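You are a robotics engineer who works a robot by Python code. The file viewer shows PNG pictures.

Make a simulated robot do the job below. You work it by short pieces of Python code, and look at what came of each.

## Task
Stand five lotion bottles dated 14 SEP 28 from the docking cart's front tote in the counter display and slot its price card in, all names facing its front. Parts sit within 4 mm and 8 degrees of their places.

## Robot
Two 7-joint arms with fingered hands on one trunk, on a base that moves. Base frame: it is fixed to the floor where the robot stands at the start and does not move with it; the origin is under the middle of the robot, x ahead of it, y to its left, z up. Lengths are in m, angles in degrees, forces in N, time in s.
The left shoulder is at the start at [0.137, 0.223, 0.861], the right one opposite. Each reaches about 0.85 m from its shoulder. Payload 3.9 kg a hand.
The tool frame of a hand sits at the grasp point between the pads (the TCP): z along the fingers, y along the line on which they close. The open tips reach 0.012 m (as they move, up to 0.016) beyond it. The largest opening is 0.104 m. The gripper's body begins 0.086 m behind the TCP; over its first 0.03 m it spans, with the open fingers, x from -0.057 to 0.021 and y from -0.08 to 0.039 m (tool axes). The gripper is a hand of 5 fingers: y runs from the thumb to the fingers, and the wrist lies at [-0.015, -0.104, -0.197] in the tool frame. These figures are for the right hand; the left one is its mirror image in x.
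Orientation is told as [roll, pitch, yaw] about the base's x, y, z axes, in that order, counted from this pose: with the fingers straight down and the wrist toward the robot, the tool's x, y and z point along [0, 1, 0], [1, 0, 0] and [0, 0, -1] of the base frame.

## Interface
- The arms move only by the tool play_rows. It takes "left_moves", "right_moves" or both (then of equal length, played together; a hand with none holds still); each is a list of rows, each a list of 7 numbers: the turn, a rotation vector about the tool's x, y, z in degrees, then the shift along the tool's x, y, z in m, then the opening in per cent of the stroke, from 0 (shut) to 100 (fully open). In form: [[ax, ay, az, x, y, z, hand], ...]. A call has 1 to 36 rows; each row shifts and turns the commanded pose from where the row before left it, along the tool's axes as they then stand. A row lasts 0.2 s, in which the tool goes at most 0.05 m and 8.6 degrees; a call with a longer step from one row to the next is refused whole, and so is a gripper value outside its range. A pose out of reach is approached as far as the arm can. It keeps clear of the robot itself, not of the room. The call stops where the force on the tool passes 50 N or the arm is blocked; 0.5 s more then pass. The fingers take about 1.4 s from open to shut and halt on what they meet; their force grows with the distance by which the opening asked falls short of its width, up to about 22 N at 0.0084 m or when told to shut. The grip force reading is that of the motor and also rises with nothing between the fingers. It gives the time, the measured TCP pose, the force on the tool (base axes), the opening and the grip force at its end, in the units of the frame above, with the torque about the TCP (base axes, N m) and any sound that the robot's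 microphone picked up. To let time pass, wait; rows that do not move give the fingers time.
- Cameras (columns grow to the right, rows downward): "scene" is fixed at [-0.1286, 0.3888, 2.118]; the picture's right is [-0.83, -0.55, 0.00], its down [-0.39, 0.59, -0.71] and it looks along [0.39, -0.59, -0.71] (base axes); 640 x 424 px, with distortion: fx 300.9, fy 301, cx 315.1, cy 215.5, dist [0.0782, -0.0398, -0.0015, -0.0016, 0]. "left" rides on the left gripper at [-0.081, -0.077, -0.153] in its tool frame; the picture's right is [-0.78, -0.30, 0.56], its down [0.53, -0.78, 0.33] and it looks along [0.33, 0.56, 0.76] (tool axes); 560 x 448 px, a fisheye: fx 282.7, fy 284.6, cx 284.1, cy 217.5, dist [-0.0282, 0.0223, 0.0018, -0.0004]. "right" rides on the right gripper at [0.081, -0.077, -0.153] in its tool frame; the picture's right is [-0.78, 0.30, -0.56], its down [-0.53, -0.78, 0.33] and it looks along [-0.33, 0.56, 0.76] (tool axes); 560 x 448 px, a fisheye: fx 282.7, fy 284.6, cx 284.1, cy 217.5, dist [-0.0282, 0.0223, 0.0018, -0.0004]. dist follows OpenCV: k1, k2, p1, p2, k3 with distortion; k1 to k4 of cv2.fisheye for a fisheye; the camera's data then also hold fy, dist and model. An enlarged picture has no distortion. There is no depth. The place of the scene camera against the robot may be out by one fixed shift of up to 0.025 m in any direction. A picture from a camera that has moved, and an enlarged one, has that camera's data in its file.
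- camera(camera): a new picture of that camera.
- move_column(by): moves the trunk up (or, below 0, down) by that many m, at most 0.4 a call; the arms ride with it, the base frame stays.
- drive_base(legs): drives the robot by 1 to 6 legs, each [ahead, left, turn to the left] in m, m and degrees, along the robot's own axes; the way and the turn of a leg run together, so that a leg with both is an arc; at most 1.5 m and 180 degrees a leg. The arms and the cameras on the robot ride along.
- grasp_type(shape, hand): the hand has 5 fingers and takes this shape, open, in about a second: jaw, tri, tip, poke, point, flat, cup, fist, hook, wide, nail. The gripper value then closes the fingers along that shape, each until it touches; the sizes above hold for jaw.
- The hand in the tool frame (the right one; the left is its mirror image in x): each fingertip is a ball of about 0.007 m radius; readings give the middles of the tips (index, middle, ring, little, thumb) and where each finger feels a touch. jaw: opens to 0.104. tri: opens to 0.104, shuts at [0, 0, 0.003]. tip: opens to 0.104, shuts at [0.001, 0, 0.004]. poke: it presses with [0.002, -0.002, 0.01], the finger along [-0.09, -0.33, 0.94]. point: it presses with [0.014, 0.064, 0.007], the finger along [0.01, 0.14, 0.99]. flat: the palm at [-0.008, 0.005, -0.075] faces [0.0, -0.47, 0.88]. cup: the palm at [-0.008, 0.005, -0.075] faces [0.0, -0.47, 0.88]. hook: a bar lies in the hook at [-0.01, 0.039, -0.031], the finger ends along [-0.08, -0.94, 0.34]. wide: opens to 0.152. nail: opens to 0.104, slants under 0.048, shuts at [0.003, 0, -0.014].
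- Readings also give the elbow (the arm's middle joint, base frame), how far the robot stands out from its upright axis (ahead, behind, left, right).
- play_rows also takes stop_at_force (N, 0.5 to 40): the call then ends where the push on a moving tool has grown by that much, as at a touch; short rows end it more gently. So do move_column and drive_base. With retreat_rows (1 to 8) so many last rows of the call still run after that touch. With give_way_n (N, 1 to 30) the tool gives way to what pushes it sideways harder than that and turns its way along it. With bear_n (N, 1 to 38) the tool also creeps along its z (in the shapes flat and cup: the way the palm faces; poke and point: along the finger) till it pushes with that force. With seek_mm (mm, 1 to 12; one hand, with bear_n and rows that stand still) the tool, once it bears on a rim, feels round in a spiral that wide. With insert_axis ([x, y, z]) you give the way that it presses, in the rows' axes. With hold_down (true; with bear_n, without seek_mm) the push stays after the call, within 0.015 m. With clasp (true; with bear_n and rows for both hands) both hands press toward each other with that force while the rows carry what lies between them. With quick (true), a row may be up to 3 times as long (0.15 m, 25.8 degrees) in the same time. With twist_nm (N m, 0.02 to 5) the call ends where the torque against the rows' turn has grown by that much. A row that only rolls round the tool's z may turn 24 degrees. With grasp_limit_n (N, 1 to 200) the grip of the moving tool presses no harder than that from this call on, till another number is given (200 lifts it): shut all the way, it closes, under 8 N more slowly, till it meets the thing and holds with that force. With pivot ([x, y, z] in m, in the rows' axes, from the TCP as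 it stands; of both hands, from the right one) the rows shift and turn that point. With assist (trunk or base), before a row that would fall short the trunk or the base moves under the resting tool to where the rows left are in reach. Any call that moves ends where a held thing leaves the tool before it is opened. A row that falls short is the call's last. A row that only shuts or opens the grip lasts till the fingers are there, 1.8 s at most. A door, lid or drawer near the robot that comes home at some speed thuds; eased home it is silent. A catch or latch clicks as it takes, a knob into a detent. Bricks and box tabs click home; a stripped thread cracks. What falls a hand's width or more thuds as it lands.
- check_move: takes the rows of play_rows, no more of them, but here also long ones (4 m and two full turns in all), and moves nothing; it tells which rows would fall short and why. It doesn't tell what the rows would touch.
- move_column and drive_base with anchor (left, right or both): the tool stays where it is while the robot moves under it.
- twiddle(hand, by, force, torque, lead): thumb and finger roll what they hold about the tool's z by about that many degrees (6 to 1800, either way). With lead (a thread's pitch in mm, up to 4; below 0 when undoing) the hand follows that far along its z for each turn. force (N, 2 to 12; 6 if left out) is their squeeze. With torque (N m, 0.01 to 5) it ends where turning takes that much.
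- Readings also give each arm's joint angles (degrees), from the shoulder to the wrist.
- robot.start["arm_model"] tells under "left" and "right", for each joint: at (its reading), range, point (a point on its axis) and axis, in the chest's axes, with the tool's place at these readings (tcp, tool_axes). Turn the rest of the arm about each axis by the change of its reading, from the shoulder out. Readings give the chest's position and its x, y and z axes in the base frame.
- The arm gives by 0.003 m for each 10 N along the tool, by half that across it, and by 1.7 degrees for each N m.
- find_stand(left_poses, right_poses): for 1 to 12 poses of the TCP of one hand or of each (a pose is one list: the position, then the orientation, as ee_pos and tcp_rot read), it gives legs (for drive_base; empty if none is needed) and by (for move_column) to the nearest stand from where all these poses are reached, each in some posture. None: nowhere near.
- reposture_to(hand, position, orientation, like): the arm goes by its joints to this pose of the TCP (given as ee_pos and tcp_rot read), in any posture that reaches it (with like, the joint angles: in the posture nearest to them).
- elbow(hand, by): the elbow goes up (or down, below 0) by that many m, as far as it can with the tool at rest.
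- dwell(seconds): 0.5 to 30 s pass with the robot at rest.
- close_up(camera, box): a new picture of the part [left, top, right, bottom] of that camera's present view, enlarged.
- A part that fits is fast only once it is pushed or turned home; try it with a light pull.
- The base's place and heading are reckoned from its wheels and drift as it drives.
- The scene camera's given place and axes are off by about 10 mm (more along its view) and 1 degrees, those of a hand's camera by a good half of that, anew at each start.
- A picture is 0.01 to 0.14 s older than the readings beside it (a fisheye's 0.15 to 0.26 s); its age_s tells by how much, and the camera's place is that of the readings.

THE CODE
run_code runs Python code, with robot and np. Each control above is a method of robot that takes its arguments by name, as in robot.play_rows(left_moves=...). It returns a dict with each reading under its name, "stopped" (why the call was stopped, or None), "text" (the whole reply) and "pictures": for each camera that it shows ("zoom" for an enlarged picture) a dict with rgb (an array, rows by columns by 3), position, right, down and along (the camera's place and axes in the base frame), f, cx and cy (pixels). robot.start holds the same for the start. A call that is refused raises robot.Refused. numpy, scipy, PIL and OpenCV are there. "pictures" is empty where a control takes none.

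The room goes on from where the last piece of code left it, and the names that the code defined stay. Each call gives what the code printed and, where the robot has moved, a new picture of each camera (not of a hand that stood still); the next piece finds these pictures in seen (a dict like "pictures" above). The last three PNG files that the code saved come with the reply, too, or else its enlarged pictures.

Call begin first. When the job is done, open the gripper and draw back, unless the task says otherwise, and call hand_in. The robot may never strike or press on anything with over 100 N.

Request:
begin()

```text
The code runs in /workdir/runs/start0.
t: 0.0
left_ee_pos: [0.5211, 0.2442, 0.8383]
left_tcp_rot: [0.0, 0.1, 0.0]
left_contact_force: [0.3, 0.4, 0.2]
left_ft_torque: [-0.03, -0.03, -0.02]
left_grip_width: 0.1039
left_gripper_force: 0.1
left_shape: jaw
left_fingertips: [[-0.0059, 0.0584, 0.0029], [0.011, 0.0586, 0.0034], [0.0281, 0.0598, -0.0001], [0.0427, 0.0573, -0.0195], [0.0004, -0.0594, 0.0019]]
left_joint angles: [104.8, 51.6, -34.8, 124.7, 72.2, -115.4, 54.7]
left_elbow: [0.3484, 0.4726, 0.832]
right_ee_pos: [0.5501, -0.2978, 0.8314]
right_tcp_rot: [0.0, 0.2, -0.1]
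right_contact_force: [0.4, 0.7, -0.8]
right_ft_torque: [-0.05, 0.02, 0.0]
right_grip_width: 0.1036
right_gripper_force: 0.2
right_shape: jaw
right_fingertips: [[0.0062, 0.059, 0.0033], [-0.0111, 0.0588, 0.0041], [-0.0276, 0.0584, 0.0002], [-0.0425, 0.0571, -0.0195], [0.0002, -0.0588, 0.0026]]
right_joint angles: [94.5, 51.8, -22.8, 117.7, 65.3, -115.4, 39.7]
right_elbow: [0.3381, -0.4762, 0.7983]
trunk travel left (down, up): [-0.025, 0.366]
robot x, y, heading: [-0.0032, 0.0009, 0.0]
stands out: [0.626, 0.461, 0.552, 0.557]
chest position: [0.1062, 0.0001, 0.8786]
chest axes: [[0.8895, 0.0001, -0.457], [0.0, 1.0, 0.0001], [0.457, -0.0001, 0.8895]]
at 0 s; pictures: scene, right, left
```

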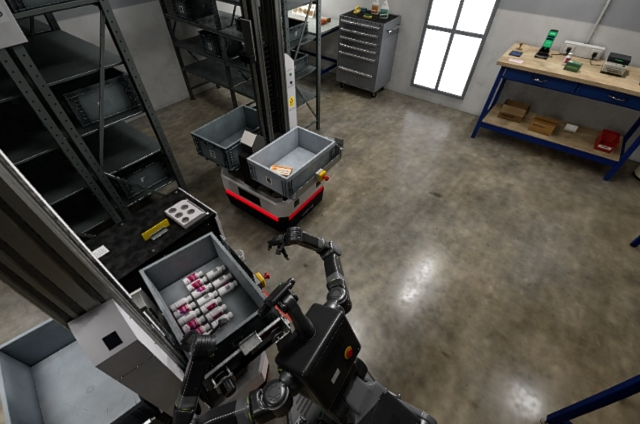

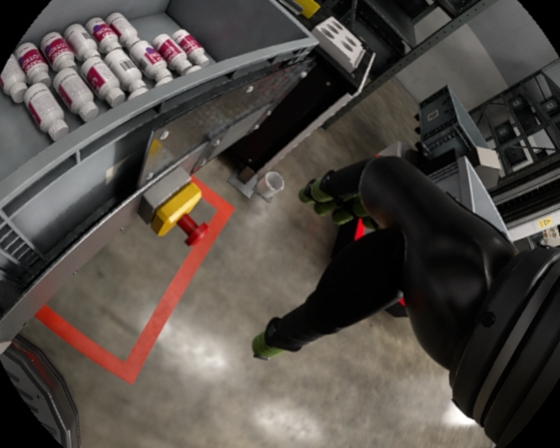

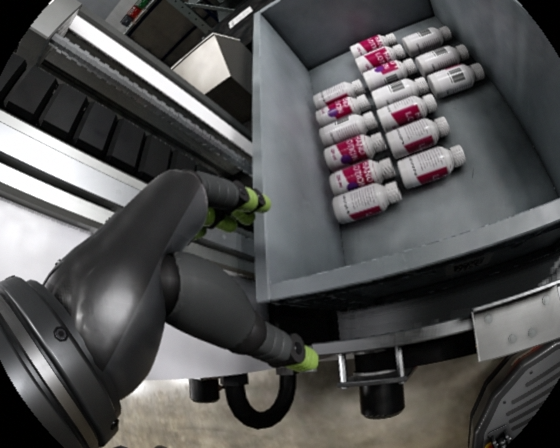

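```python
print(robot.start.keys())
for k,v in robot.start.items():
    if k not in('pictures','text'): print(k,v)
for k,v in robot.start['pictures'].items():
    print(k,{a:b for a,b in v.items() if a!='rgb'})
import inspect
print([m for m in dir(robot) if not m.startswith('_')])
from PIL import Image
def zoom(cam,box,name):
    r=robot.close_up(camera=cam,box=box)
    p=r['pictures']['zoom']
    Image.fromarray(p['rgb']).save(name+'.png')
    return p
z1=zoom('scene',[80,180,240,290],'z1')
z2=zoom('scene',[130,230,290,350],'z2')
z3=zoom('scene',[230,110,350,210],'z3')
print({a:b for a,b in z1.items() if a!='rgb'}, z1['rgb'].shape)
```

```text
dict_keys(['stopped', 'text', 't', 'left_ee_pos', 'left_tcp_rot', 'left_contact_force', 'left_ft_torque', 'left_grip_width', 'left_gripper_force', 'left_shape', 'left_fingertips', 'left_joint angles', 'left_elbow', 'right_ee_pos', 'right_tcp_rot', 'right_contact_force', 'right_ft_torque', 'right_grip_width', 'right_gripper_force', 'right_shape', 'right_fingertips', 'right_joint angles', 'right_elbow', 'trunk travel left (down, up)', 'robot x, y, heading', 'stands out', 'chest position', 'chest axes', 'pictures', 'arm_model'])
stopped None
t 0.0
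left_ee_pos [0.5211, 0.2442, 0.8383]
left_tcp_rot [0.0, 0.1, 0.0]
left_contact_force [0.3, 0.4, 0.2]
left_ft_torque [-0.03, -0.03, -0.02]
left_grip_width 0.1039
left_gripper_force 0.1
left_shape jaw
left_fingertips [[-0.0059, 0.0584, 0.0029], [0.011, 0.0586, 0.0034], [0.0281, 0.0598, -0.0001], [0.0427, 0.0573, -0.0195], [0.0004, -0.0594, 0.0019]]
left_joint angles [104.8, 51.6, -34.8, 124.7, 72.2, -115.4, 54.7]
left_elbow [0.3484, 0.4726, 0.832]
right_ee_pos [0.5501, -0.2978, 0.8314]
right_tcp_rot [0.0, 0.2, -0.1]
right_contact_force [0.4, 0.7, -0.8]
right_ft_torque [-0.05, 0.02, 0.0]
right_grip_width 0.1036
right_gripper_force 0.2
right_shape jaw
right_fingertips [[0.0062, 0.059, 0.0033], [-0.0111, 0.0588, 0.0041], [-0.0276, 0.0584, 0.0002], [-0.0425, 0.0571, -0.0195], [0.0002, -0.0588, 0.0026]]
right_joint angles [94.5, 51.8, -22.8, 117.7, 65.3, -115.4, 39.7]
right_elbow [0.3381, -0.4762, 0.7983]
trunk travel left (down, up) [-0.025, 0.366]
robot x, y, heading [-0.0032, 0.0009, 0.0]
stands out [0.626, 0.461, 0.552, 0.557]
chest position [0.1062, 0.0001, 0.8786]
chest axes [[0.8895, 0.0001, -0.457], [0.0, 1.0, 0.0001], [0.457, -0.0001, 0.8895]]
arm_model {'left': {'at': [104.81, 51.62, -34.79, 124.65, 72.2, -115.4, 54.69], 'range': [[-66.0, 170.0], [-23.0, 147.0], [-147.0, 147.0], [2.0, 144.0], [-164.0, 164.0], [-115.0, 115.0], [-172.0, 172.0]], 'point': [[0.0366, 0.1537, -0.0005], [0.0366, 0.2232, -0.0005], [0.0955, 0.3002, 0.0153], [0.2374, 0.4729, 0.0704], [0.2342, 0.4105, 0.1469], [0.2012, 0.2589, 0.2819], [0.2508, 0.2589, 0.2581]], 'axis': [[-0.0001, -1.0, 0.0001], [-0.2593, 0.0001, 0.9658], [-0.5997, -0.7839, -0.1609], [0.7697, -0.5099, -0.3841], [0.1607, 0.7371, -0.6564], [-0.3531, -0.5781, -0.7356], [-0.9015, -0.0001, 0.4327]], 'slides': [False, False, False, False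, False, False, False], 'tcp': [0.3846, 0.2439, 0.1547], 'tool_axes': [[-0.0001, 1.0, -0.0001], [0.8882, 0.0002, 0.4595], [0.4595, 0.0, -0.8882]]}, 'right': {'at': [94.53, 51.83, -22.78, 117.72, 65.32, -115.4, 39.71], 'range': [[-66.0, 170.0], [-23.0, 147.0], [-147.0, 147.0], [2.0, 144.0], [-164.0, 164.0], [-115.0, 115.0], [-172.0, 172.0]], 'point': [[0.0366, -0.1534, -0.0005], [0.0366, -0.2229, -0.0004], [0.0971, -0.3002, 0.0046], [0.2428, -0.4757, 0.0352], [0.2476, -0.4315, 0.1235], [0.23, -0.3127, 0.2904], [0.2796, -0.3128, 0.2666]], 'axis': [[-0.0001, -1.0, 0.0001], [0.0827, -0.0001, -0.9966], [0.6158, -0.7862, 0.0512], [-0.7544, -0.5697, 0.326], [-0.0854, 0.5776, 0.8118], [0.2764, -0.7691, 0.5763], [0.9013, -0.0007, -0.4332]], 'slides': [False, False, False, False, False, False, False], 'tcp': [0.4134, -0.2979, 0.1631], 'tool_axes': [[0.0005, 1.0, -0.0006], [0.8884, -0.0001, 0.4591], [0.4591, -0.0008, -0.8884]]}}
scene {'position': array([-0.1286,  0.3888,  2.118 ]), 'right': array([-0.835 , -0.5503,  0.    ]), 'down': array([-0.3901,  0.5919, -0.7053]), 'along': array([ 0.3881, -0.5889, -0.7089]), 'f': 300.9, 'cx': 315.1, 'cy': 215.5, 'fy': 301.0, 'dist': array([ 0.0782, -0.0398, -0.0015, -0.0016,  0.    ]), 'model': 'radial', 'age_s': 0.083}
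right {'position': array([ 0.4742, -0.2175,  0.9844]), 'right': array([ 0.2977, -0.7756,  0.5566]), 'down': array([-0.777 , -0.5357, -0.3309]), 'along': array([ 0.5548, -0.334 , -0.7621]), 'f': 282.7, 'cx': 284.1, 'cy': 217.5, 'fy': 284.6, 'dist': array([-0.0282,  0.0223,  0.0018, -0.0004]), 'model': 'fisheye', 'age_s': 0.234}
left {'position': array([0.4446, 0.1626, 0.9903]), 'right': array([-0.2971, -0.7753, -0.5573]), 'down': array([-0.7768,  0.5357, -0.3312]), 'along': array([ 0.5553,  0.3346, -0.7614]), 'f': 282.7, 'cx': 284.1, 'cy': 217.5, 'fy': 284.6, 'dist': array([-0.0282,  0.0223,  0.0018, -0.0004]), 'model': 'fisheye', 'age_s': 0.172}
['Refused', 'start']
{'position': array([-0.1286,  0.3888,  2.118 ]), 'right': array([-0.835 , -0.5503,  0.    ]), 'down': array([-0.3901,  0.5919, -0.7053]), 'along': array([ 0.3881, -0.5889, -0.7089]), 'f': 1164.8, 'cx': 903.4, 'cy': 136.4, 'age_s': 0.083} (422, 640, 3)
at 0 s; pictures: z1.png, z2.png, z3.png
```

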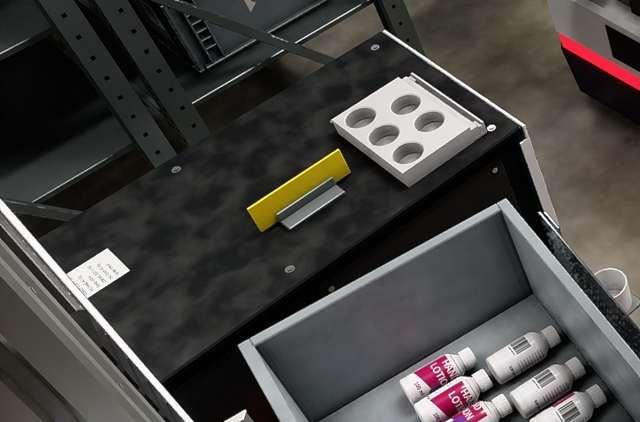

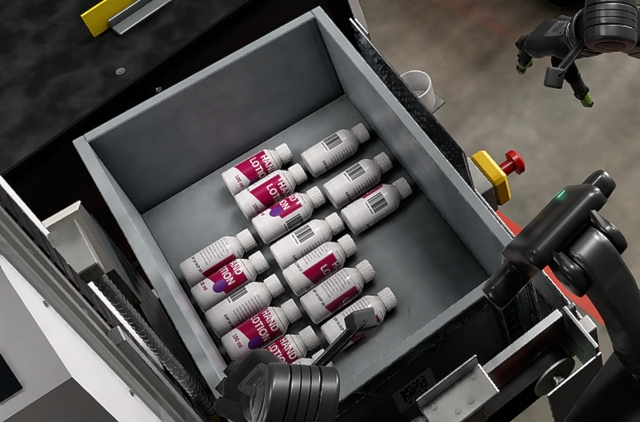

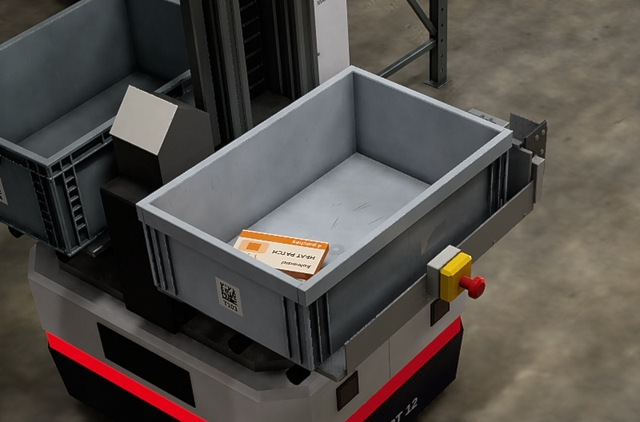

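```python
z1=zoom('scene',[85,238,115,262],'z1')
z2=zoom('scene',[135,190,215,250],'z2')
z3=zoom('left',[300,10,500,230],'z3')
print(z3['rgb'].shape)
```

```text
(560, 560, 3)
at 0 s; pictures: z1.png, z2.png, z3.png
```

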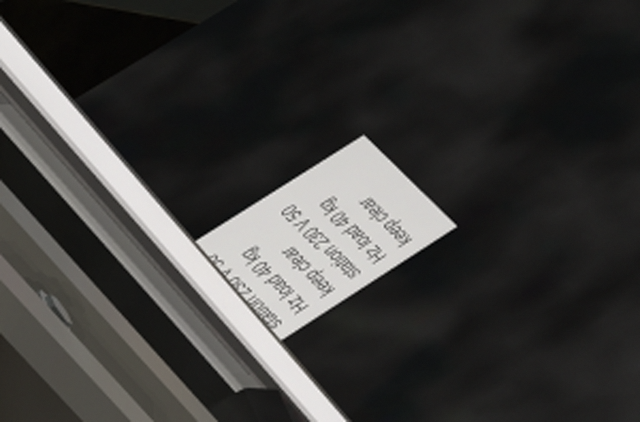

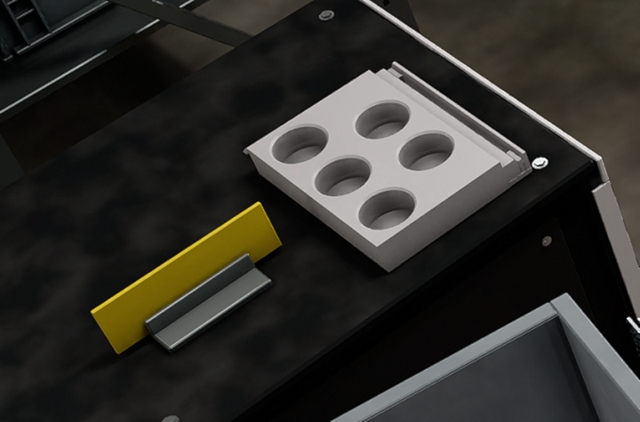

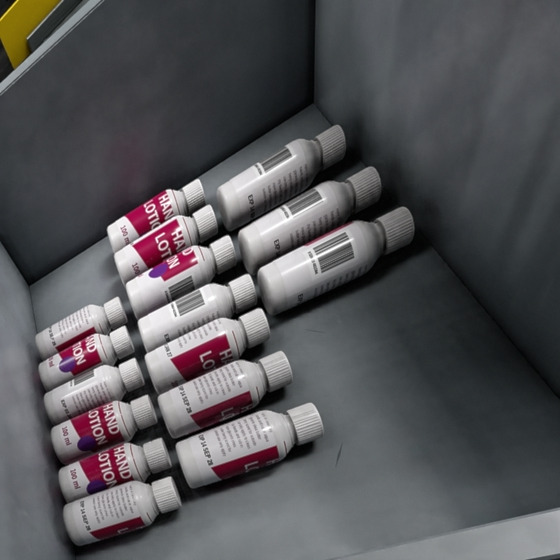

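```python
import cv2, numpy as np
from scipy.spatial.transform import Rotation as Rot
np.set_printoptions(precision=4,suppress=True,linewidth=160)
def ray(p,u,v):
    fx=p['f']; fy=p.get('fy',fx)
    K=np.array([[fx,0,p['cx']],[0,fy,p['cy']],[0,0,1.]])
    m=p.get('model')
    pt=np.array([[[u,v]]],float)
    if m=='fisheye':
        x,y=(u-p['cx'])/fx,(v-p['cy'])/fy
        td=np.hypot(x,y); k=p['dist']; th=td
        for i in range(20):
            f=th*(1+k[0]*th**2+k[1]*th**4+k[2]*th**6+k[3]*th**8)-td
            df=1+3*k[0]*th**2+5*k[1]*th**4+7*k[2]*th**6+9*k[3]*th**8
            th-=f/df
        d=np.array([np.sin(th)*x/max(td,1e-9),np.sin(th)*y/max(td,1e-9),np.cos(th)])
    elif m=='radial':
        x,y=cv2.undistortPoints(pt,K,np.array(p['dist']))[0,0]; d=np.array([x,y,1])
    else:
        d=np.array([(u-p['cx'])/fx,(v-p['cy'])/fy,1])
    w=d[0]*np.array(p['right'])+d[1]*np.array(p['down'])+d[2]*np.array(p['along'])
    return np.array(p['position'],float),w/np.linalg.norm(w)
def proj(p,X):
    X=np.array(X,float)-p['position']
    c=np.array([X@p['right'],X@p['down'],X@p['along']])
    fx=p['f']; fy=p.get('fy',fx); m=p.get('model')
    if m=='fisheye':
        r=np.hypot(c[0],c[1]); th=np.arctan2(r,c[2]); k=p['dist']
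        td=th*(1+k[0]*th**2+k[1]*th**4+k[2]*th**6+k[3]*th**8)
        x,y=c[0]/r*td,c[1]/r*td
    else:
        x,y=c[0]/c[2],c[1]/c[2]
        if m=='radial':
            k1,k2,p1,p2,k3=p['dist']; r2=x*x+y*y; s=1+k1*r2+k2*r2*r2+k3*r2**3
            x,y=x*s+2*p1*x*y+p2*(r2+2*x*x), y*s+p1*(r2+2*y*y)+2*p2*x*y
    return np.array([fx*x+p['cx'],fy*y+p['cy']])
def atz(p,u,v,z):
    o,d=ray(p,u,v); return o+d*(z-o[2])/d[2]
def tri(*obs):
    A=np.zeros((3,3));b=np.zeros(3);R=[]
    for p,u,v in obs:
        o,d=ray(p,u,v);M=np.eye(3)-np.outer(d,d);A+=M;b+=M@o;R.append((o,M))
    X=np.linalg.solve(A,b)
    return X,np.array([np.linalg.norm(M@(X-o)) for o,M in R])
S0=robot.start['pictures']
zs=zoom('scene',[130,230,290,350],'z1')
# tote corners
print('far right rim',tri((zs,318,8),(S0['right'],320,42)))
print('near left rim', atz(S0['left'],257,302,0.76))
print('far left rim',tri((zs,73,140),(S0['left'],254,13)))
print('floor far right',tri((zs,345,95),(z3,315,103)))
print('floor far left',tri((zs,141,213),(z3,30,285)))
print('cap',tri((zs,366,130),(z3,341,138)))
print('cap',tri((zs,405,184),(z3,410,223)))
print('display',tri((z2,377,246),(S0['right'],312,31)))
zr=zoom('right',[280,0,400,100],'z2')
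```

```text
far right rim (array([ 1.0327, -0.2572,  0.7789]), array([0.0115, 0.0115]))
near left rim [0.5432 0.3269 0.76  ]
far left rim (array([1.1438, 0.1295, 0.7794]), array([0.0118, 0.0118]))
floor far right (array([ 1.0734, -0.2804,  0.5042]), array([0.0009, 0.0009]))
floor far left (array([1.1388, 0.1131, 0.5482]), array([0.0156, 0.0156]))
cap (array([ 0.9715, -0.2388,  0.5209]), array([0.0013, 0.0013]))
cap (array([ 0.8356, -0.2042,  0.5004]), array([0.0107, 0.0107]))
display (array([ 1.2813, -0.2377,  0.7009]), array([0.0193, 0.0193]))
at 0 s; pictures: z1.png, z2.png
```

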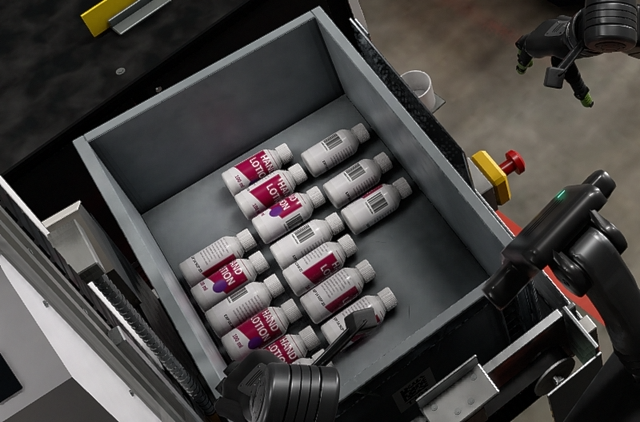

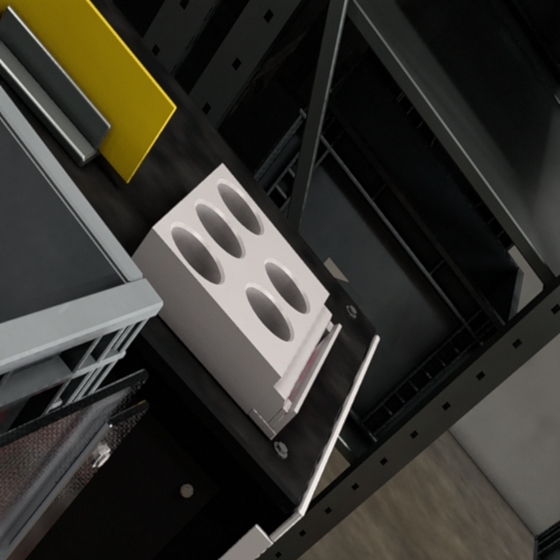

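```python
R0=np.array([[0,1,0],[1,0,0],[0,0,-1.]]).T
def rpy2R(r): return Rot.from_euler('xyz',r,degrees=True).as_matrix()@R0
def R2rpy(R): return Rot.from_matrix(R@R0.T).as_euler('xyz',degrees=True)
def Rax(ax,deg):
    ax=np.array(ax,float); return Rot.from_rotvec(ax/np.linalg.norm(ax)*np.radians(deg)).as_matrix()
ST=dict(robot.start)
GR={'left':100,'right':100}
def upd(r):
    for k,v in r.items():
        if k not in ('pictures',): ST[k]=v
    return r
def pose(h): return np.array(ST[h+'_ee_pos'],float),rpy2R(ST[h+'_tcp_rot'])
def mkrows(p,R,p1,R1,g,step=0.04,astep=7.5,n=None):
    rv=Rot.from_matrix(R.T@R1).as_rotvec()
    if n is None: n=max(1,int(np.ceil(max(np.linalg.norm(p1-p)/step,np.degrees(np.linalg.norm(rv))/astep))))
    rows=[];Rc=R.copy();dR=Rot.from_rotvec(rv/n).as_matrix()
    for i in range(n):
        rows.append([*np.degrees(rv/n),*(Rc.T@((p1-p)/n)),g]); Rc=Rc@dR
    return [[float(x) for x in r] for r in rows]
def show(h,r=None):
    print(h,'t',ST['t'],'pos',ST[h+'_ee_pos'],'rot',ST[h+'_tcp_rot'],'F',ST[h+'_contact_force'],'w',ST[h+'_grip_width'],'gf',ST[h+'_gripper_force'],'q',ST[h+'_joint angles'],'stop',ST.get('stopped'))
p,R=pose('left')
r=robot.check_move(left_moves=[[0,0,90,0.05,0,0,100]])
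print(r['text']); print(r.keys())
r=robot.check_move(left_moves=mkrows(p,R,p+[0.2,-0.1,0.1],R,100))
print(r['text'])
print(robot.start['text'])
```

```text
every row is in reach
left fingertips at the last pose, as now bent (base frame): [[0.514, 0.236, 0.836], [0.531, 0.235, 0.835], [0.548, 0.234, 0.839], [0.563, 0.237, 0.858], [0.52, 0.353, 0.837]]
dict_keys(['stopped', 'text', 'every row is in reach', 'left fingertips at the last pose, as now bent (base frame)', 'pictures'])
every row is in reach
left fingertips at the last pose, as now bent (base frame): [[0.777, 0.138, 0.936], [0.778, 0.155, 0.935], [0.779, 0.172, 0.939], [0.776, 0.187, 0.958], [0.66, 0.144, 0.937]]
t: 0.0
left_ee_pos: [0.5211, 0.2442, 0.8383]
left_tcp_rot: [0.0, 0.1, 0.0]
left_contact_force: [0.3, 0.4, 0.2]
left_ft_torque: [-0.03, -0.03, -0.02]
left_grip_width: 0.1039
left_gripper_force: 0.1
left_shape: jaw
left_fingertips: [[-0.0059, 0.0584, 0.0029], [0.011, 0.0586, 0.0034], [0.0281, 0.0598, -0.0001], [0.0427, 0.0573, -0.0195], [0.0004, -0.0594, 0.0019]]
left_joint angles: [104.8, 51.6, -34.8, 124.7, 72.2, -115.4, 54.7]
left_elbow: [0.3484, 0.4726, 0.832]
right_ee_pos: [0.5501, -0.2978, 0.8314]
right_tcp_rot: [0.0, 0.2, -0.1]
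right_contact_force: [0.4, 0.7, -0.8]
right_ft_torque: [-0.05, 0.02, 0.0]
right_grip_width: 0.1036
right_gripper_force: 0.2
right_shape: jaw
right_fingertips: [[0.0062, 0.059, 0.0033], [-0.0111, 0.0588, 0.0041], [-0.0276, 0.0584, 0.0002], [-0.0425, 0.0571, -0.0195], [0.0002, -0.0588, 0.0026]]
right_joint angles: [94.5, 51.8, -22.8, 117.7, 65.3, -115.4, 39.7]
right_elbow: [0.3381, -0.4762, 0.7983]
trunk travel left (down, up): [-0.025, 0.366]
robot x, y, heading: [-0.0032, 0.0009, 0.0]
stands out: [0.626, 0.461, 0.552, 0.557]
chest position: [0.1062, 0.0001, 0.8786]
chest axes: [[0.8895, 0.0001, -0.457], [0.0, 1.0, 0.0001], [0.457, -0.0001, 0.8895]]
at 0 s; pictures: scene
```

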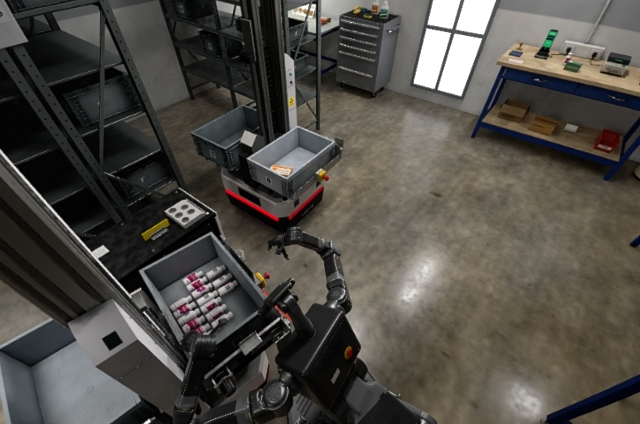

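```python
sc=S0['scene']
for n,uv in dict(amr2_a=(283,232),amr2_b=(228,203),amr2_c=(322,200),shelf1=(193,98),shelf2=(185,190),bench=(473,137),post=(548,418),post2=(632,246)).items(): print(n,atz(sc,*uv,0.0))
for n,uv in dict(amr2_tote=(287,182),amr2_tote2=(247,159),amr2_tote3=(336,142),estop2=(326,179),estop1=(266,276)).items(): print(n,atz(sc,*uv,0.76))
for n,uv in dict(tape1=(131,383),tape2=(233,209),tape3=(38,315),foot=(248,198),base=(77,440),base2=(62,370),base3=(20,338)).items(): print(n,atz(S0['right'],*uv,0.0), atz(S0['right'],*uv,0.25))
r=upd(robot.move_column(by=0.2)); print(r['text'])
```

```text
amr2_a [ 1.1625 -1.0218  0.    ]
amr2_b [ 1.8774 -1.0291  0.    ]
amr2_c [ 1.0965 -1.6013  0.    ]
shelf1 [ 4.0497 -2.4829  0.    ]
shelf2 [ 2.3992 -0.9267  0.    ]
bench [ 0.1029 -3.7074  0.    ]
post [-1.0212 -0.727   0.    ]
post2 [-1.4933 -2.5775  0.    ]
amr2_tote [ 0.9679 -0.9105  0.76  ]
amr2_tote2 [ 1.3953 -0.9644  0.76  ]
amr2_tote3 [ 0.945  -1.5578  0.76  ]
estop2 [ 0.7537 -1.0932  0.76  ]
estop1 [ 0.5832 -0.2201  0.76  ]
tape1 [ 0.3046 -0.3528  0.    ] [ 0.3477 -0.3185  0.25  ]
tape2 [ 1.078  -0.4203  0.    ] [ 0.9247 -0.3688  0.25  ]
tape3 [0.3441 0.0154 0.    ] [ 0.3772 -0.0438  0.25  ]
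foot [ 1.1663 -0.4569  0.    ] [ 0.9906 -0.3961  0.25  ]
base [ 0.0293 -0.2577  0.    ] [ 0.1423 -0.2475  0.25  ]
base2 [ 0.2308 -0.1315  0.    ] [ 0.2926 -0.1533  0.25  ]
base3 [0.2438 0.0364 0.    ] [ 0.3023 -0.0281  0.25  ]
t: 3.1
left_ee_pos: [0.522, 0.2439, 1.0357]
left_tcp_rot: [-0.2, 0.0, 0.0]
left_contact_force: [0.2, 0.7, -0.8]
left_ft_torque: [0.0, 0.0, 0.0]
left_grip_width: 0.1039
left_gripper_force: 0.1
left_shape: jaw
left_fingertips: [[-0.0059, 0.0584, 0.0029], [0.011, 0.0586, 0.0034], [0.0281, 0.0598, -0.0001], [0.0427, 0.0573, -0.0195], [0.0004, -0.0594, 0.0019]]
left_joint angles: [76.5, 44.0, -37.6, 108.9, 56.0, -105.8, 41.8]
left_elbow: [0.276, 0.4426, 1.0414]
right_ee_pos: [0.5517, -0.2992, 1.0303]
right_tcp_rot: [-0.1, 0.1, 0.0]
right_contact_force: [0.7, 1.1, 0.1]
right_ft_torque: [-0.01, -0.01, -0.04]
right_grip_width: 0.1034
right_gripper_force: 0.0
right_shape: jaw
right_fingertips: [[0.0062, 0.059, 0.0033], [-0.0111, 0.0588, 0.0041], [-0.0276, 0.0584, 0.0002], [-0.0425, 0.0571, -0.0195], [0.0002, -0.0588, 0.0026]]
right_joint angles: [71.6, 44.1, -29.2, 100.7, 52.1, -103.6, 29.0]
right_elbow: [0.2653, -0.4452, 1.0195]
trunk travel left (down, up): [-0.225, 0.166]
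robot x, y, heading: [-0.0032, 0.0009, 0.0]
stands out: [0.628, 0.405, 0.522, 0.524]
chest position: [0.0022, -0.0009, 1.1078]
chest axes: [[0.9946, 0.0, -0.1039], [0.0, 1.0, 0.0001], [0.1039, -0.0001, 0.9946]]
at 3 s; pictures: scene, right, left
```

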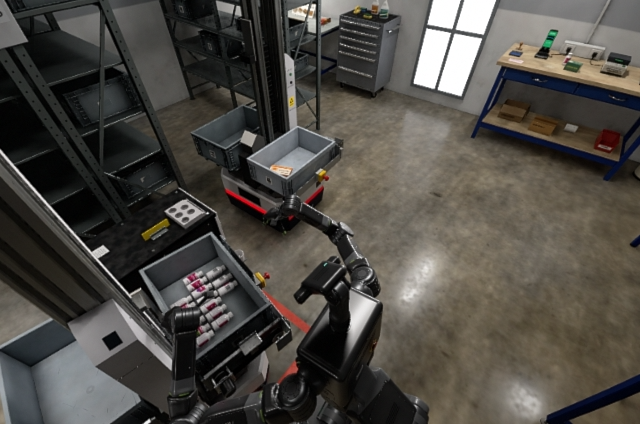

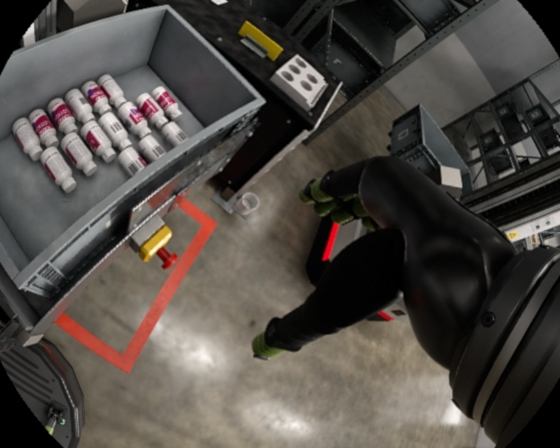

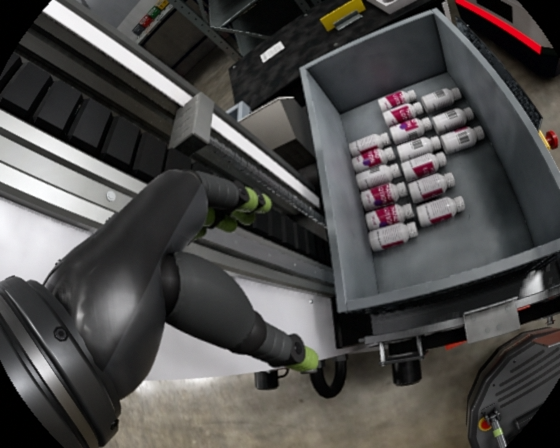

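```python
S1=dict(seen)
L,Rr=S1['left'],S1['right']
L0,R0p=S0['left'],S0['right']
print('far right rim',tri((L,437,9),(Rr,265,101),(R0p,320,42)))
print('far left rim',tri((L,300,68),(Rr,167,5),(L0,254,13)))
print('near left rim',tri((L,338,311),(L0,257,302)))
print('floor far right',tri((L,447,71),(L0,437,17)))
print('floor far left',tri((L,340,114),(Rr,148,64),(L0,309,70)))
print('floor near left',tri((L,372,252),(L0,342,226)))
print('B7 cap',tri((L,463,203),(Rr,72,189),(L0,463,154),(R0p,62,136)))
print('display corner',tri((Rr,270,80),(R0p,312,31)))
zl=zoom('left',[340,80,490,260],'z1')
zr=zoom('right',[0,60,200,200],'z2')
zr2=zoom('right',[230,10,350,130],'z3')
```

```text
far right rim (array([ 1.01  , -0.2458,  0.7799]), array([0.0031, 0.0026, 0.001 ]))
far left rim (array([1.1262, 0.1417, 0.779 ]), array([0.0017, 0.003 , 0.0028]))
near left rim (array([0.5399, 0.316 , 0.7734]), array([0.0028, 0.0028]))
floor far right (array([ 1.0259, -0.2465,  0.5391]), array([0.0049, 0.0049]))
floor far left (array([1.1185, 0.1291, 0.5579]), array([0.0011, 0.0005, 0.0012]))
floor near left (array([0.6935, 0.2632, 0.5203]), array([0.0002, 0.0002]))
B7 cap (array([0.654 , 0.0127, 0.5721]), array([0.0024, 0.004 , 0.004 , 0.0028]))
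display corner (array([ 1.1876, -0.2232,  0.7229]), array([0.0014, 0.0014]))
at 3 s; pictures: z1.png, z2.png, z3.png
```

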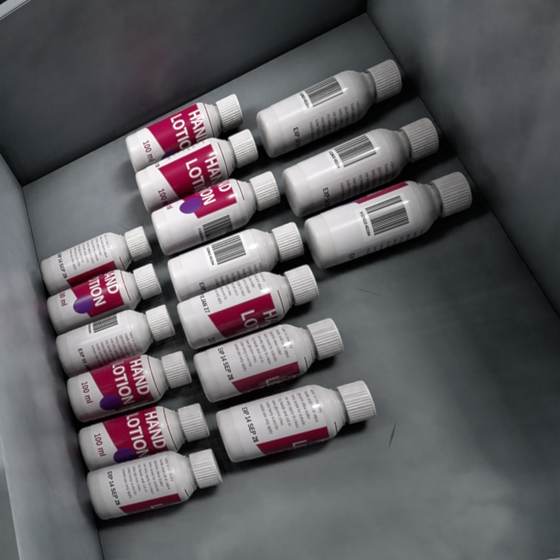

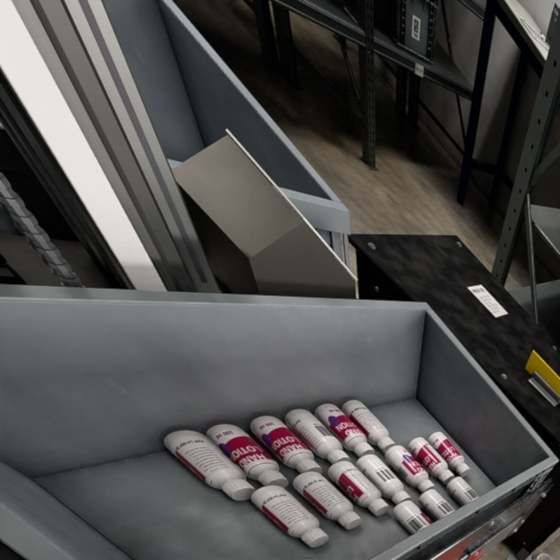

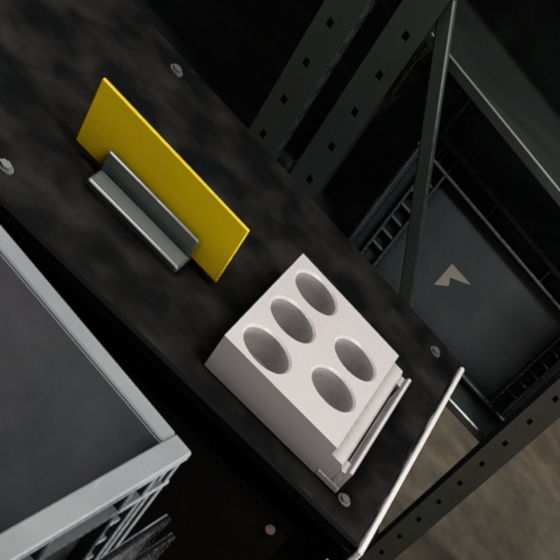

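```python
TH=-16.6
U=np.array([np.cos(np.radians(TH)),np.sin(np.radians(TH)),0]);V=np.array([-U[1],U[0],0]);Z=np.array([0,0,1.])
def W(u,v,z): return U*u+V*v+Z*z
def T(X): X=np.array(X); return np.array([X@U,X@V,X[2]])
def play(h,rows,**kw):
    r=None
    for i in range(0,len(rows),36):
        r=upd(robot.play_rows(**{h+'_moves':rows[i:i+36]},**kw))
        if r['stopped']: print('STOPPED',r['stopped']); break
    return r
def goto(h,p1,R1=None,g=None,step=0.04,astep=7.5,n=None,check=True,**kw):
    p,R=pose(h)
    if R1 is None: R1=R
    if g is None: g=GR[h]
    rows=mkrows(p,R,np.array(p1,float),R1,g,step,astep,n)
    if check:
        c=robot.check_move(**{h+'_moves':rows[:36]})
        if 'every row is in reach' not in c['text']:
            print('CHECK:',c['text']); raise RuntimeError('not in reach')
    GR[h]=g
    r=play(h,rows,**kw)
    return r
r=goto('left',W(0.62,0.25,0.90),rpy2R([0,0,TH]))
show('left'); print(r['text'])
```

```text
left t 5.5 pos [0.665, 0.0637, 0.9021] rot [0.5, 0.0, -16.4] F [-0.2, 0.1, 0.2] w 0.1039 gf 0.2 q [75.8, 15.0, -54.0, 69.9, 43.1, -76.3, 25.8] stop None
t: 5.5
left_ee_pos: [0.665, 0.0637, 0.9021]
left_tcp_rot: [0.5, 0.0, -16.4]
left_contact_force: [-0.2, 0.1, 0.2]
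left_ft_torque: [-0.01, 0.03, 0.0]
left_grip_width: 0.1039
left_gripper_force: 0.2
left_shape: jaw
left_fingertips: [[-0.0059, 0.0584, 0.0029], [0.011, 0.0586, 0.0034], [0.0281, 0.0598, -0.0001], [0.0427, 0.0573, -0.0195], [0.0004, -0.0594, 0.0019]]
left_joint angles: [75.8, 15.0, -54.0, 69.9, 43.1, -76.3, 25.8]
left_elbow: [0.3452, 0.291, 1.0102]
right_ee_pos: [0.5509, -0.3002, 1.0314]
right_tcp_rot: [0.0, -0.1, 0.1]
right_contact_force: [0.4, -0.4, 0.3]
right_ft_torque: [0.05, -0.02, -0.01]
right_grip_width: 0.1034
right_gripper_force: 0.2
right_shape: jaw
right_fingertips: [[0.0062, 0.059, 0.0033], [-0.0111, 0.0588, 0.0041], [-0.0276, 0.0584, 0.0002], [-0.0425, 0.0571, -0.0195], [0.0002, -0.0588, 0.0026]]
right_joint angles: [71.4, 44.2, -29.2, 100.9, 52.1, -103.6, 29.1]
right_elbow: [0.2614, -0.443, 1.0218]
left joints allow a turn about the tool's z of: [60.0, -80.0]
trunk travel left (down, up): [-0.225, 0.166]
robot x, y, heading: [-0.0032, 0.0009, 0.0]
stands out: [0.743, 0.404, 0.371, 0.526]
chest position: [0.0017, -0.001, 1.1096]
chest axes: [[0.9948, 0.0001, -0.1023], [0.0, 1.0, 0.0011], [0.1023, -0.0011, 0.9948]]
at 5 s; pictures: scene, left
```

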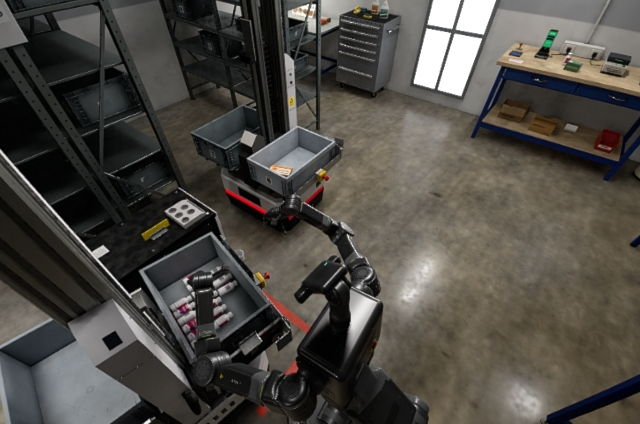

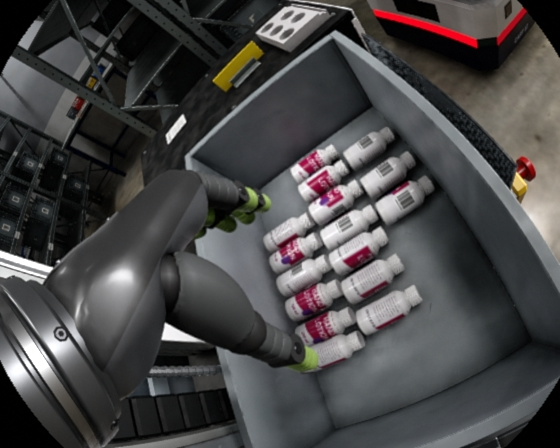

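```python
S2=dict(seen)
za=zoom('left',[335,120,440,230],'z1')
zb=zoom('left',[255,135,365,290],'z2')
zc=zoom('left',[280,225,430,375],'z3')
```

```text
at 5 s; pictures: z1.png, z2.png, z3.png
```

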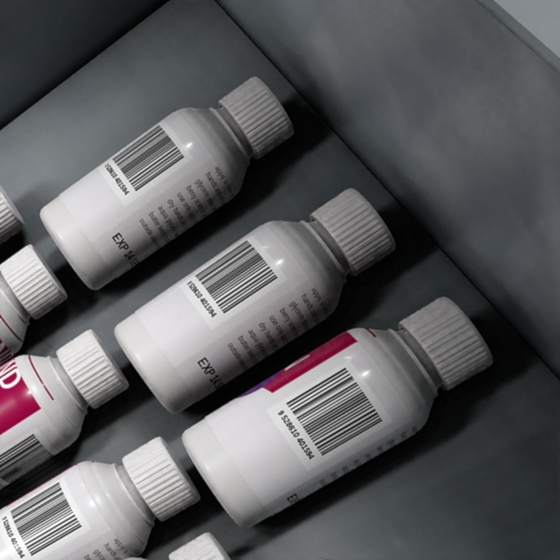

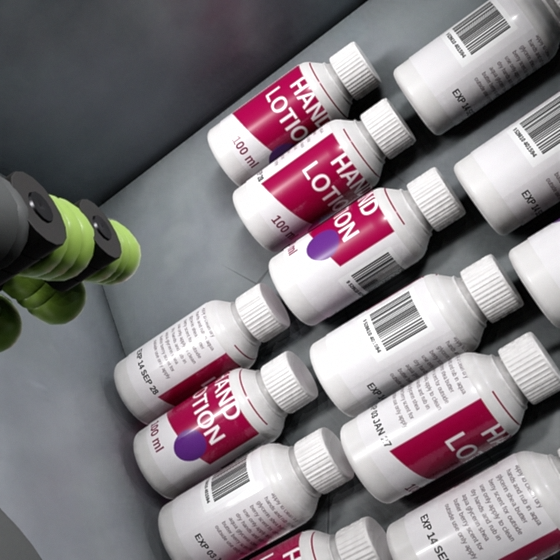

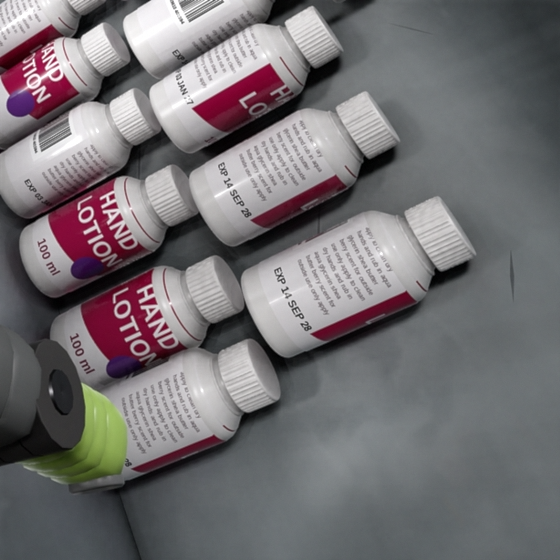

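```python
def tt(*o):
    X,e=tri(*o); return T(X),e
print('estop',tt((R0p,199,236),(Rr,171,262),(S2['left'],530,167)))
print('counter front-left corner',tt((R0p,352,98),(Rr,312,130)))
print('counter front-right corner',tt((R0p,375,54),(Rr,341,84)))
print('cup',tt((R0p,275,181),(Rr,250,201)))
print('tape2',tt((R0p,233,209),(Rr,215,224)))
print('tape1',tt((R0p,131,383),(Rr,129,372)))
print('amr2 corner',T(atz(S2['left'],492,70,0.03)),T(atz(S2['left'],497,45,0.2)),T(atz(Rr,308,275,0.03)))
print('amr2 tote',tt((R0p,421,103),(Rr,420,105)))
for uv in [(85,400),(70,365),(50,343),(78,440)]: print('base',atz(Rr,*uv,0.2))
for uv in [(466,420),(470,385),(490,355),(520,335),(555,320)]: print('base',atz(L,*uv,0.2))
print('rail',tt((L,400,345),(L0,372,350)), tt((L,465,313),(L0,473,311)), tt((L,467,343),(L0,477,360)))
for nm,(p,a,b) in dict(B7=(zc,(256,320),(462,223)),B6=(zc,(204,213),(390,118)),A6=(zc,(85,465),(266,369)),C1=(za,(62,252),(280,103)),C2=(za,(137,372),(380,218)),C3=(za,(205,485),(474,332)),A1=(zb,(128,395),(278,307)),B1=(zb,(220,163),(368,62))).items():
    A,B=T(atz(p,*a,0.578)),T(atz(p,*b,0.578)); print(nm,A,B,np.linalg.norm(A-B))
z1=zoom('scene',[200,110,380,290],'z1')
```

```text
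estop (array([ 0.681 , -0.0747,  0.6089]), array([0.0035, 0.007 , 0.0105]))
counter front-left corner (array([ 1.3646, -0.0689,  0.6029]), array([0.0015, 0.0015]))
counter front-right corner (array([1.6376, 0.007 , 0.688 ]), array([0.0014, 0.0014]))
cup (array([ 1.2634, -0.1221,  0.1828]), array([0.0002, 0.0002]))
tape2 (array([ 1.1677, -0.0943, -0.0224]), array([0.0009, 0.0009]))
tape1 (array([ 0.4082, -0.237 ,  0.0973]), array([0.0048, 0.0048]))
amr2 corner [ 1.3062 -0.6289  0.03  ] [ 1.271  -0.6352  0.2   ] [ 1.3338 -0.6207  0.03  ]
amr2 tote (array([31.8002, -5.0615, -6.6322]), array([0.0553, 0.0553]))
base [ 0.1799 -0.239   0.2   ]
base [ 0.263  -0.1518  0.2   ]
base [ 0.291  -0.0637  0.2   ]
base [ 0.0341 -0.264   0.2   ]
base [0.1112 0.2526 0.2   ]
base [0.2202 0.1988 0.2   ]
base [0.2787 0.1014 0.2   ]
base [ 0.282  -0.0151  0.2   ]
base [ 0.2541 -0.1436  0.2   ]
rail (array([0.3579, 0.3957, 0.6168]), array([0.0028, 0.0028])) (array([0.3854, 0.2622, 0.6976]), array([0.0028, 0.0028])) (array([0.3437, 0.2686, 0.7552]), array([0.0005, 0.0005]))
B7 [0.6102 0.3199 0.578 ] [0.6117 0.2024 0.578 ] 0.11752648583003357
B6 [0.6731 0.3221 0.578 ] [0.6727 0.2051 0.578 ] 0.11698225726357304
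A6 [0.5782 0.4489 0.578 ] [0.5868 0.326  0.578 ] 0.12318566919941973
C1 [0.9137 0.1984 0.578 ] [0.9113 0.0846 0.578 ] 0.11382714816665716
C2 [0.8337 0.1988 0.578 ] [0.832  0.0849 0.578 ] 0.11393781004652688
C3 [0.7694 0.2001 0.578 ] [0.7664 0.0865 0.578 ] 0.11361783674726997
A1 [0.8532 0.4434 0.578 ] [0.8462 0.326  0.578 ] 0.117623530021794
B1 [0.9669 0.3223 0.578 ] [0.961  0.2067 0.578 ] 0.11568279885695898
at 5 s; pictures: z1.png
```

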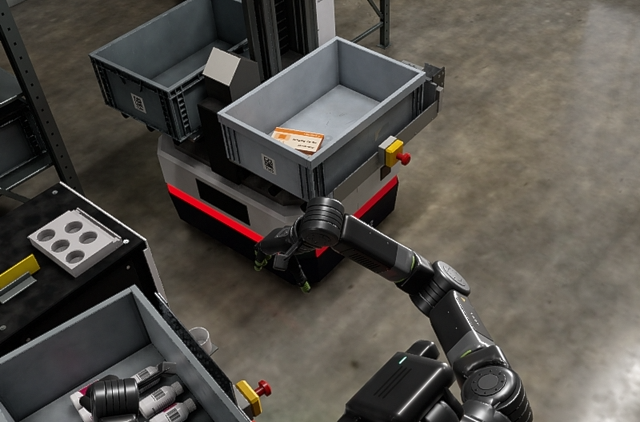

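```python
AM=robot.start['arm_model']
def fk_chest(h,q):
    m=AM[h]; Rr_=np.eye(3); t=np.zeros(3); pts=[]
    for i in range(7):
        a=np.array(m['axis'][i]); p=np.array(m['point'][i])
        pts.append(Rr_@p+t)
        Ri=Rax(a,q[i]-m['at'][i]); ti=p-Ri@p
        t=Rr_@ti+t; Rr_=Rr_@Ri
    return Rr_@np.array(m['tcp'])+t, Rr_@np.array(m['tool_axes']).T, np.array(pts)
def chest(): return np.array(ST['chest position']),np.array(ST['chest axes']).T
def fk(h,q,ch=None):
    c,Rc=ch or chest(); p,R,pts=fk_chest(h,q); return c+Rc@p,Rc@R,c+pts@Rc.T
for h in('left','right'):
    p,R,pts=fk(h,ST[h+'_joint angles']); print(p,ST[h+'_ee_pos'],R2rpy(R),pts[3],ST[h+'_elbow'])
def campose(h,p,R):
    s=1 if h=='right' else -1
    return p+R@np.array([0.081*s,-0.077,-0.153])
r=goto('left',[0.55,0.05,1.05],rpy2R([-50,0,0]))
show('left')
```

```text
[0.6624 0.0637 0.9041] [0.665, 0.0637, 0.9021] [  0.419   -0.3192 -16.4295] [0.3436 0.2914 1.0079] [0.3452, 0.291, 1.0102]
[ 0.5474 -0.2993  1.0332] [0.5509, -0.3002, 1.0314] [-0.0895 -0.2329  0.0885] [ 0.2655 -0.4453  1.0216] [0.2614, -0.443, 1.0218]
left t 7.5 pos [0.5494, 0.0506, 1.0499] rot [-50.3, 0.1, 0.0] F [1.0, 0.1, -0.3] w 0.1039 gf 0.1 q [60.1, 25.8, -25.7, 106.7, 58.3, -79.1, 65.5] stop None
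at 8 s; pictures: scene, left
```

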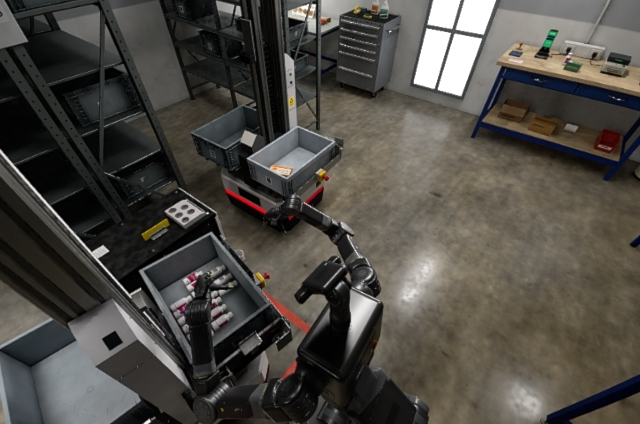

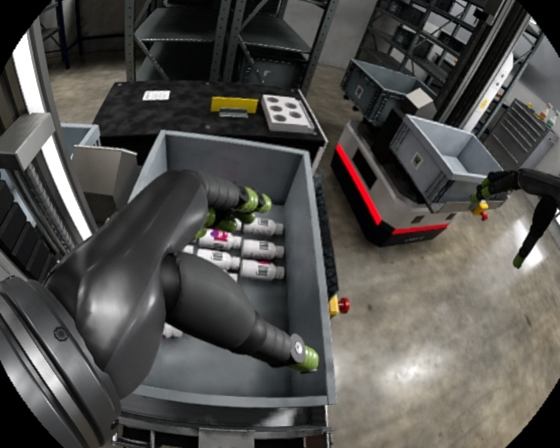

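```python
S3=dict(seen)
r=goto('left',[0.6,0.0,1.02],rpy2R([-60,0,-25]))
show('left')
def setgrip(h,g,n=1,**kw):
    GR[h]=g
    return play(h,[[0,0,0,0,0,0,g]]*n,**kw)
def box_at(p,X,half):
    u,v=proj(p,X); H,Wd=p['rgb'].shape[:2]
    u=min(max(u,half),Wd-half); v=min(max(v,half),H-half)
    return [int(u-half),int(v-half),int(u+half),int(v+half)]
def cam(c): return robot.camera(camera=c)['pictures'][c]
def zoomat(c,X,half,name=None,p=None):
    p=p or cam(c)
    z=robot.close_up(camera=c,box=box_at(p,X,half))['pictures']['zoom']
    if name: Image.fromarray(z['rgb']).save(name+'.png')
    return z
ims=[]
for sh in('jaw','tri','tip'):
    upd(robot.grasp_type(shape=sh,hand='right'))
    row=[]
    for g in(60,28):
        setgrip('right',g)
        print(sh,g,ST['right_grip_width'],ST['right_fingertips'])
        row.append(zoomat('left',pose('right')[0]+[0,0,0.04],70)['rgb'])
    ims.append(np.vstack(row))
Image.fromarray(np.hstack(ims)).save('z1.png')
```

```text
left t 8.9 pos [0.5995, -0.0014, 1.0207] rot [-60.0, 0.0, -25.3] F [0.0, 0.2, -0.5] w 0.1039 gf 0.0 q [66.1, 13.2, -24.6, 69.5, 82.9, -75.4, 25.8] stop None
jaw 60 0.0624 [[0.0065, 0.0377, 0.0044], [-0.0108, 0.0398, 0.0037], [-0.0275, 0.0391, 0.0004], [-0.0428, 0.0408, -0.0119], [-0.0004, -0.0383, 0.0025]]
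jaw 28 0.0303 [[0.0057, 0.0218, 0.0034], [-0.0104, 0.0214, 0.004], [-0.0269, 0.0222, 0.0007], [-0.0428, 0.0239, -0.0118], [-0.0001, -0.0225, 0.0032]]
tri 60 0.0627 [[0.0077, 0.0386, 0.0037], [-0.0091, 0.0389, 0.0039], [-0.0253, -0.0071, -0.0548], [-0.0368, -0.0078, -0.0612], [0.0001, -0.0377, 0.0032]]
tri 28 0.0284 [[0.0082, 0.0222, 0.0046], [-0.0092, 0.0201, 0.0039], [-0.0253, -0.0071, -0.0548], [-0.0368, -0.0078, -0.0612], [0.0001, -0.0225, 0.0027]]
tip 60 0.0622 [[-0.0004, 0.0385, 0.004], [-0.0089, -0.0031, -0.0468], [-0.0253, -0.0071, -0.0548], [-0.0368, -0.0078, -0.0612], [0.0005, -0.0388, 0.0034]]
tip 28 0.027 [[0.0003, 0.022, 0.0041], [-0.0089, -0.0035, -0.0466], [-0.0247, -0.0069, -0.0561], [-0.0367, -0.0082, -0.062], [-0.0002, -0.0217, 0.0037]]
at 21 s; pictures: scene, right, left, z1.png
```

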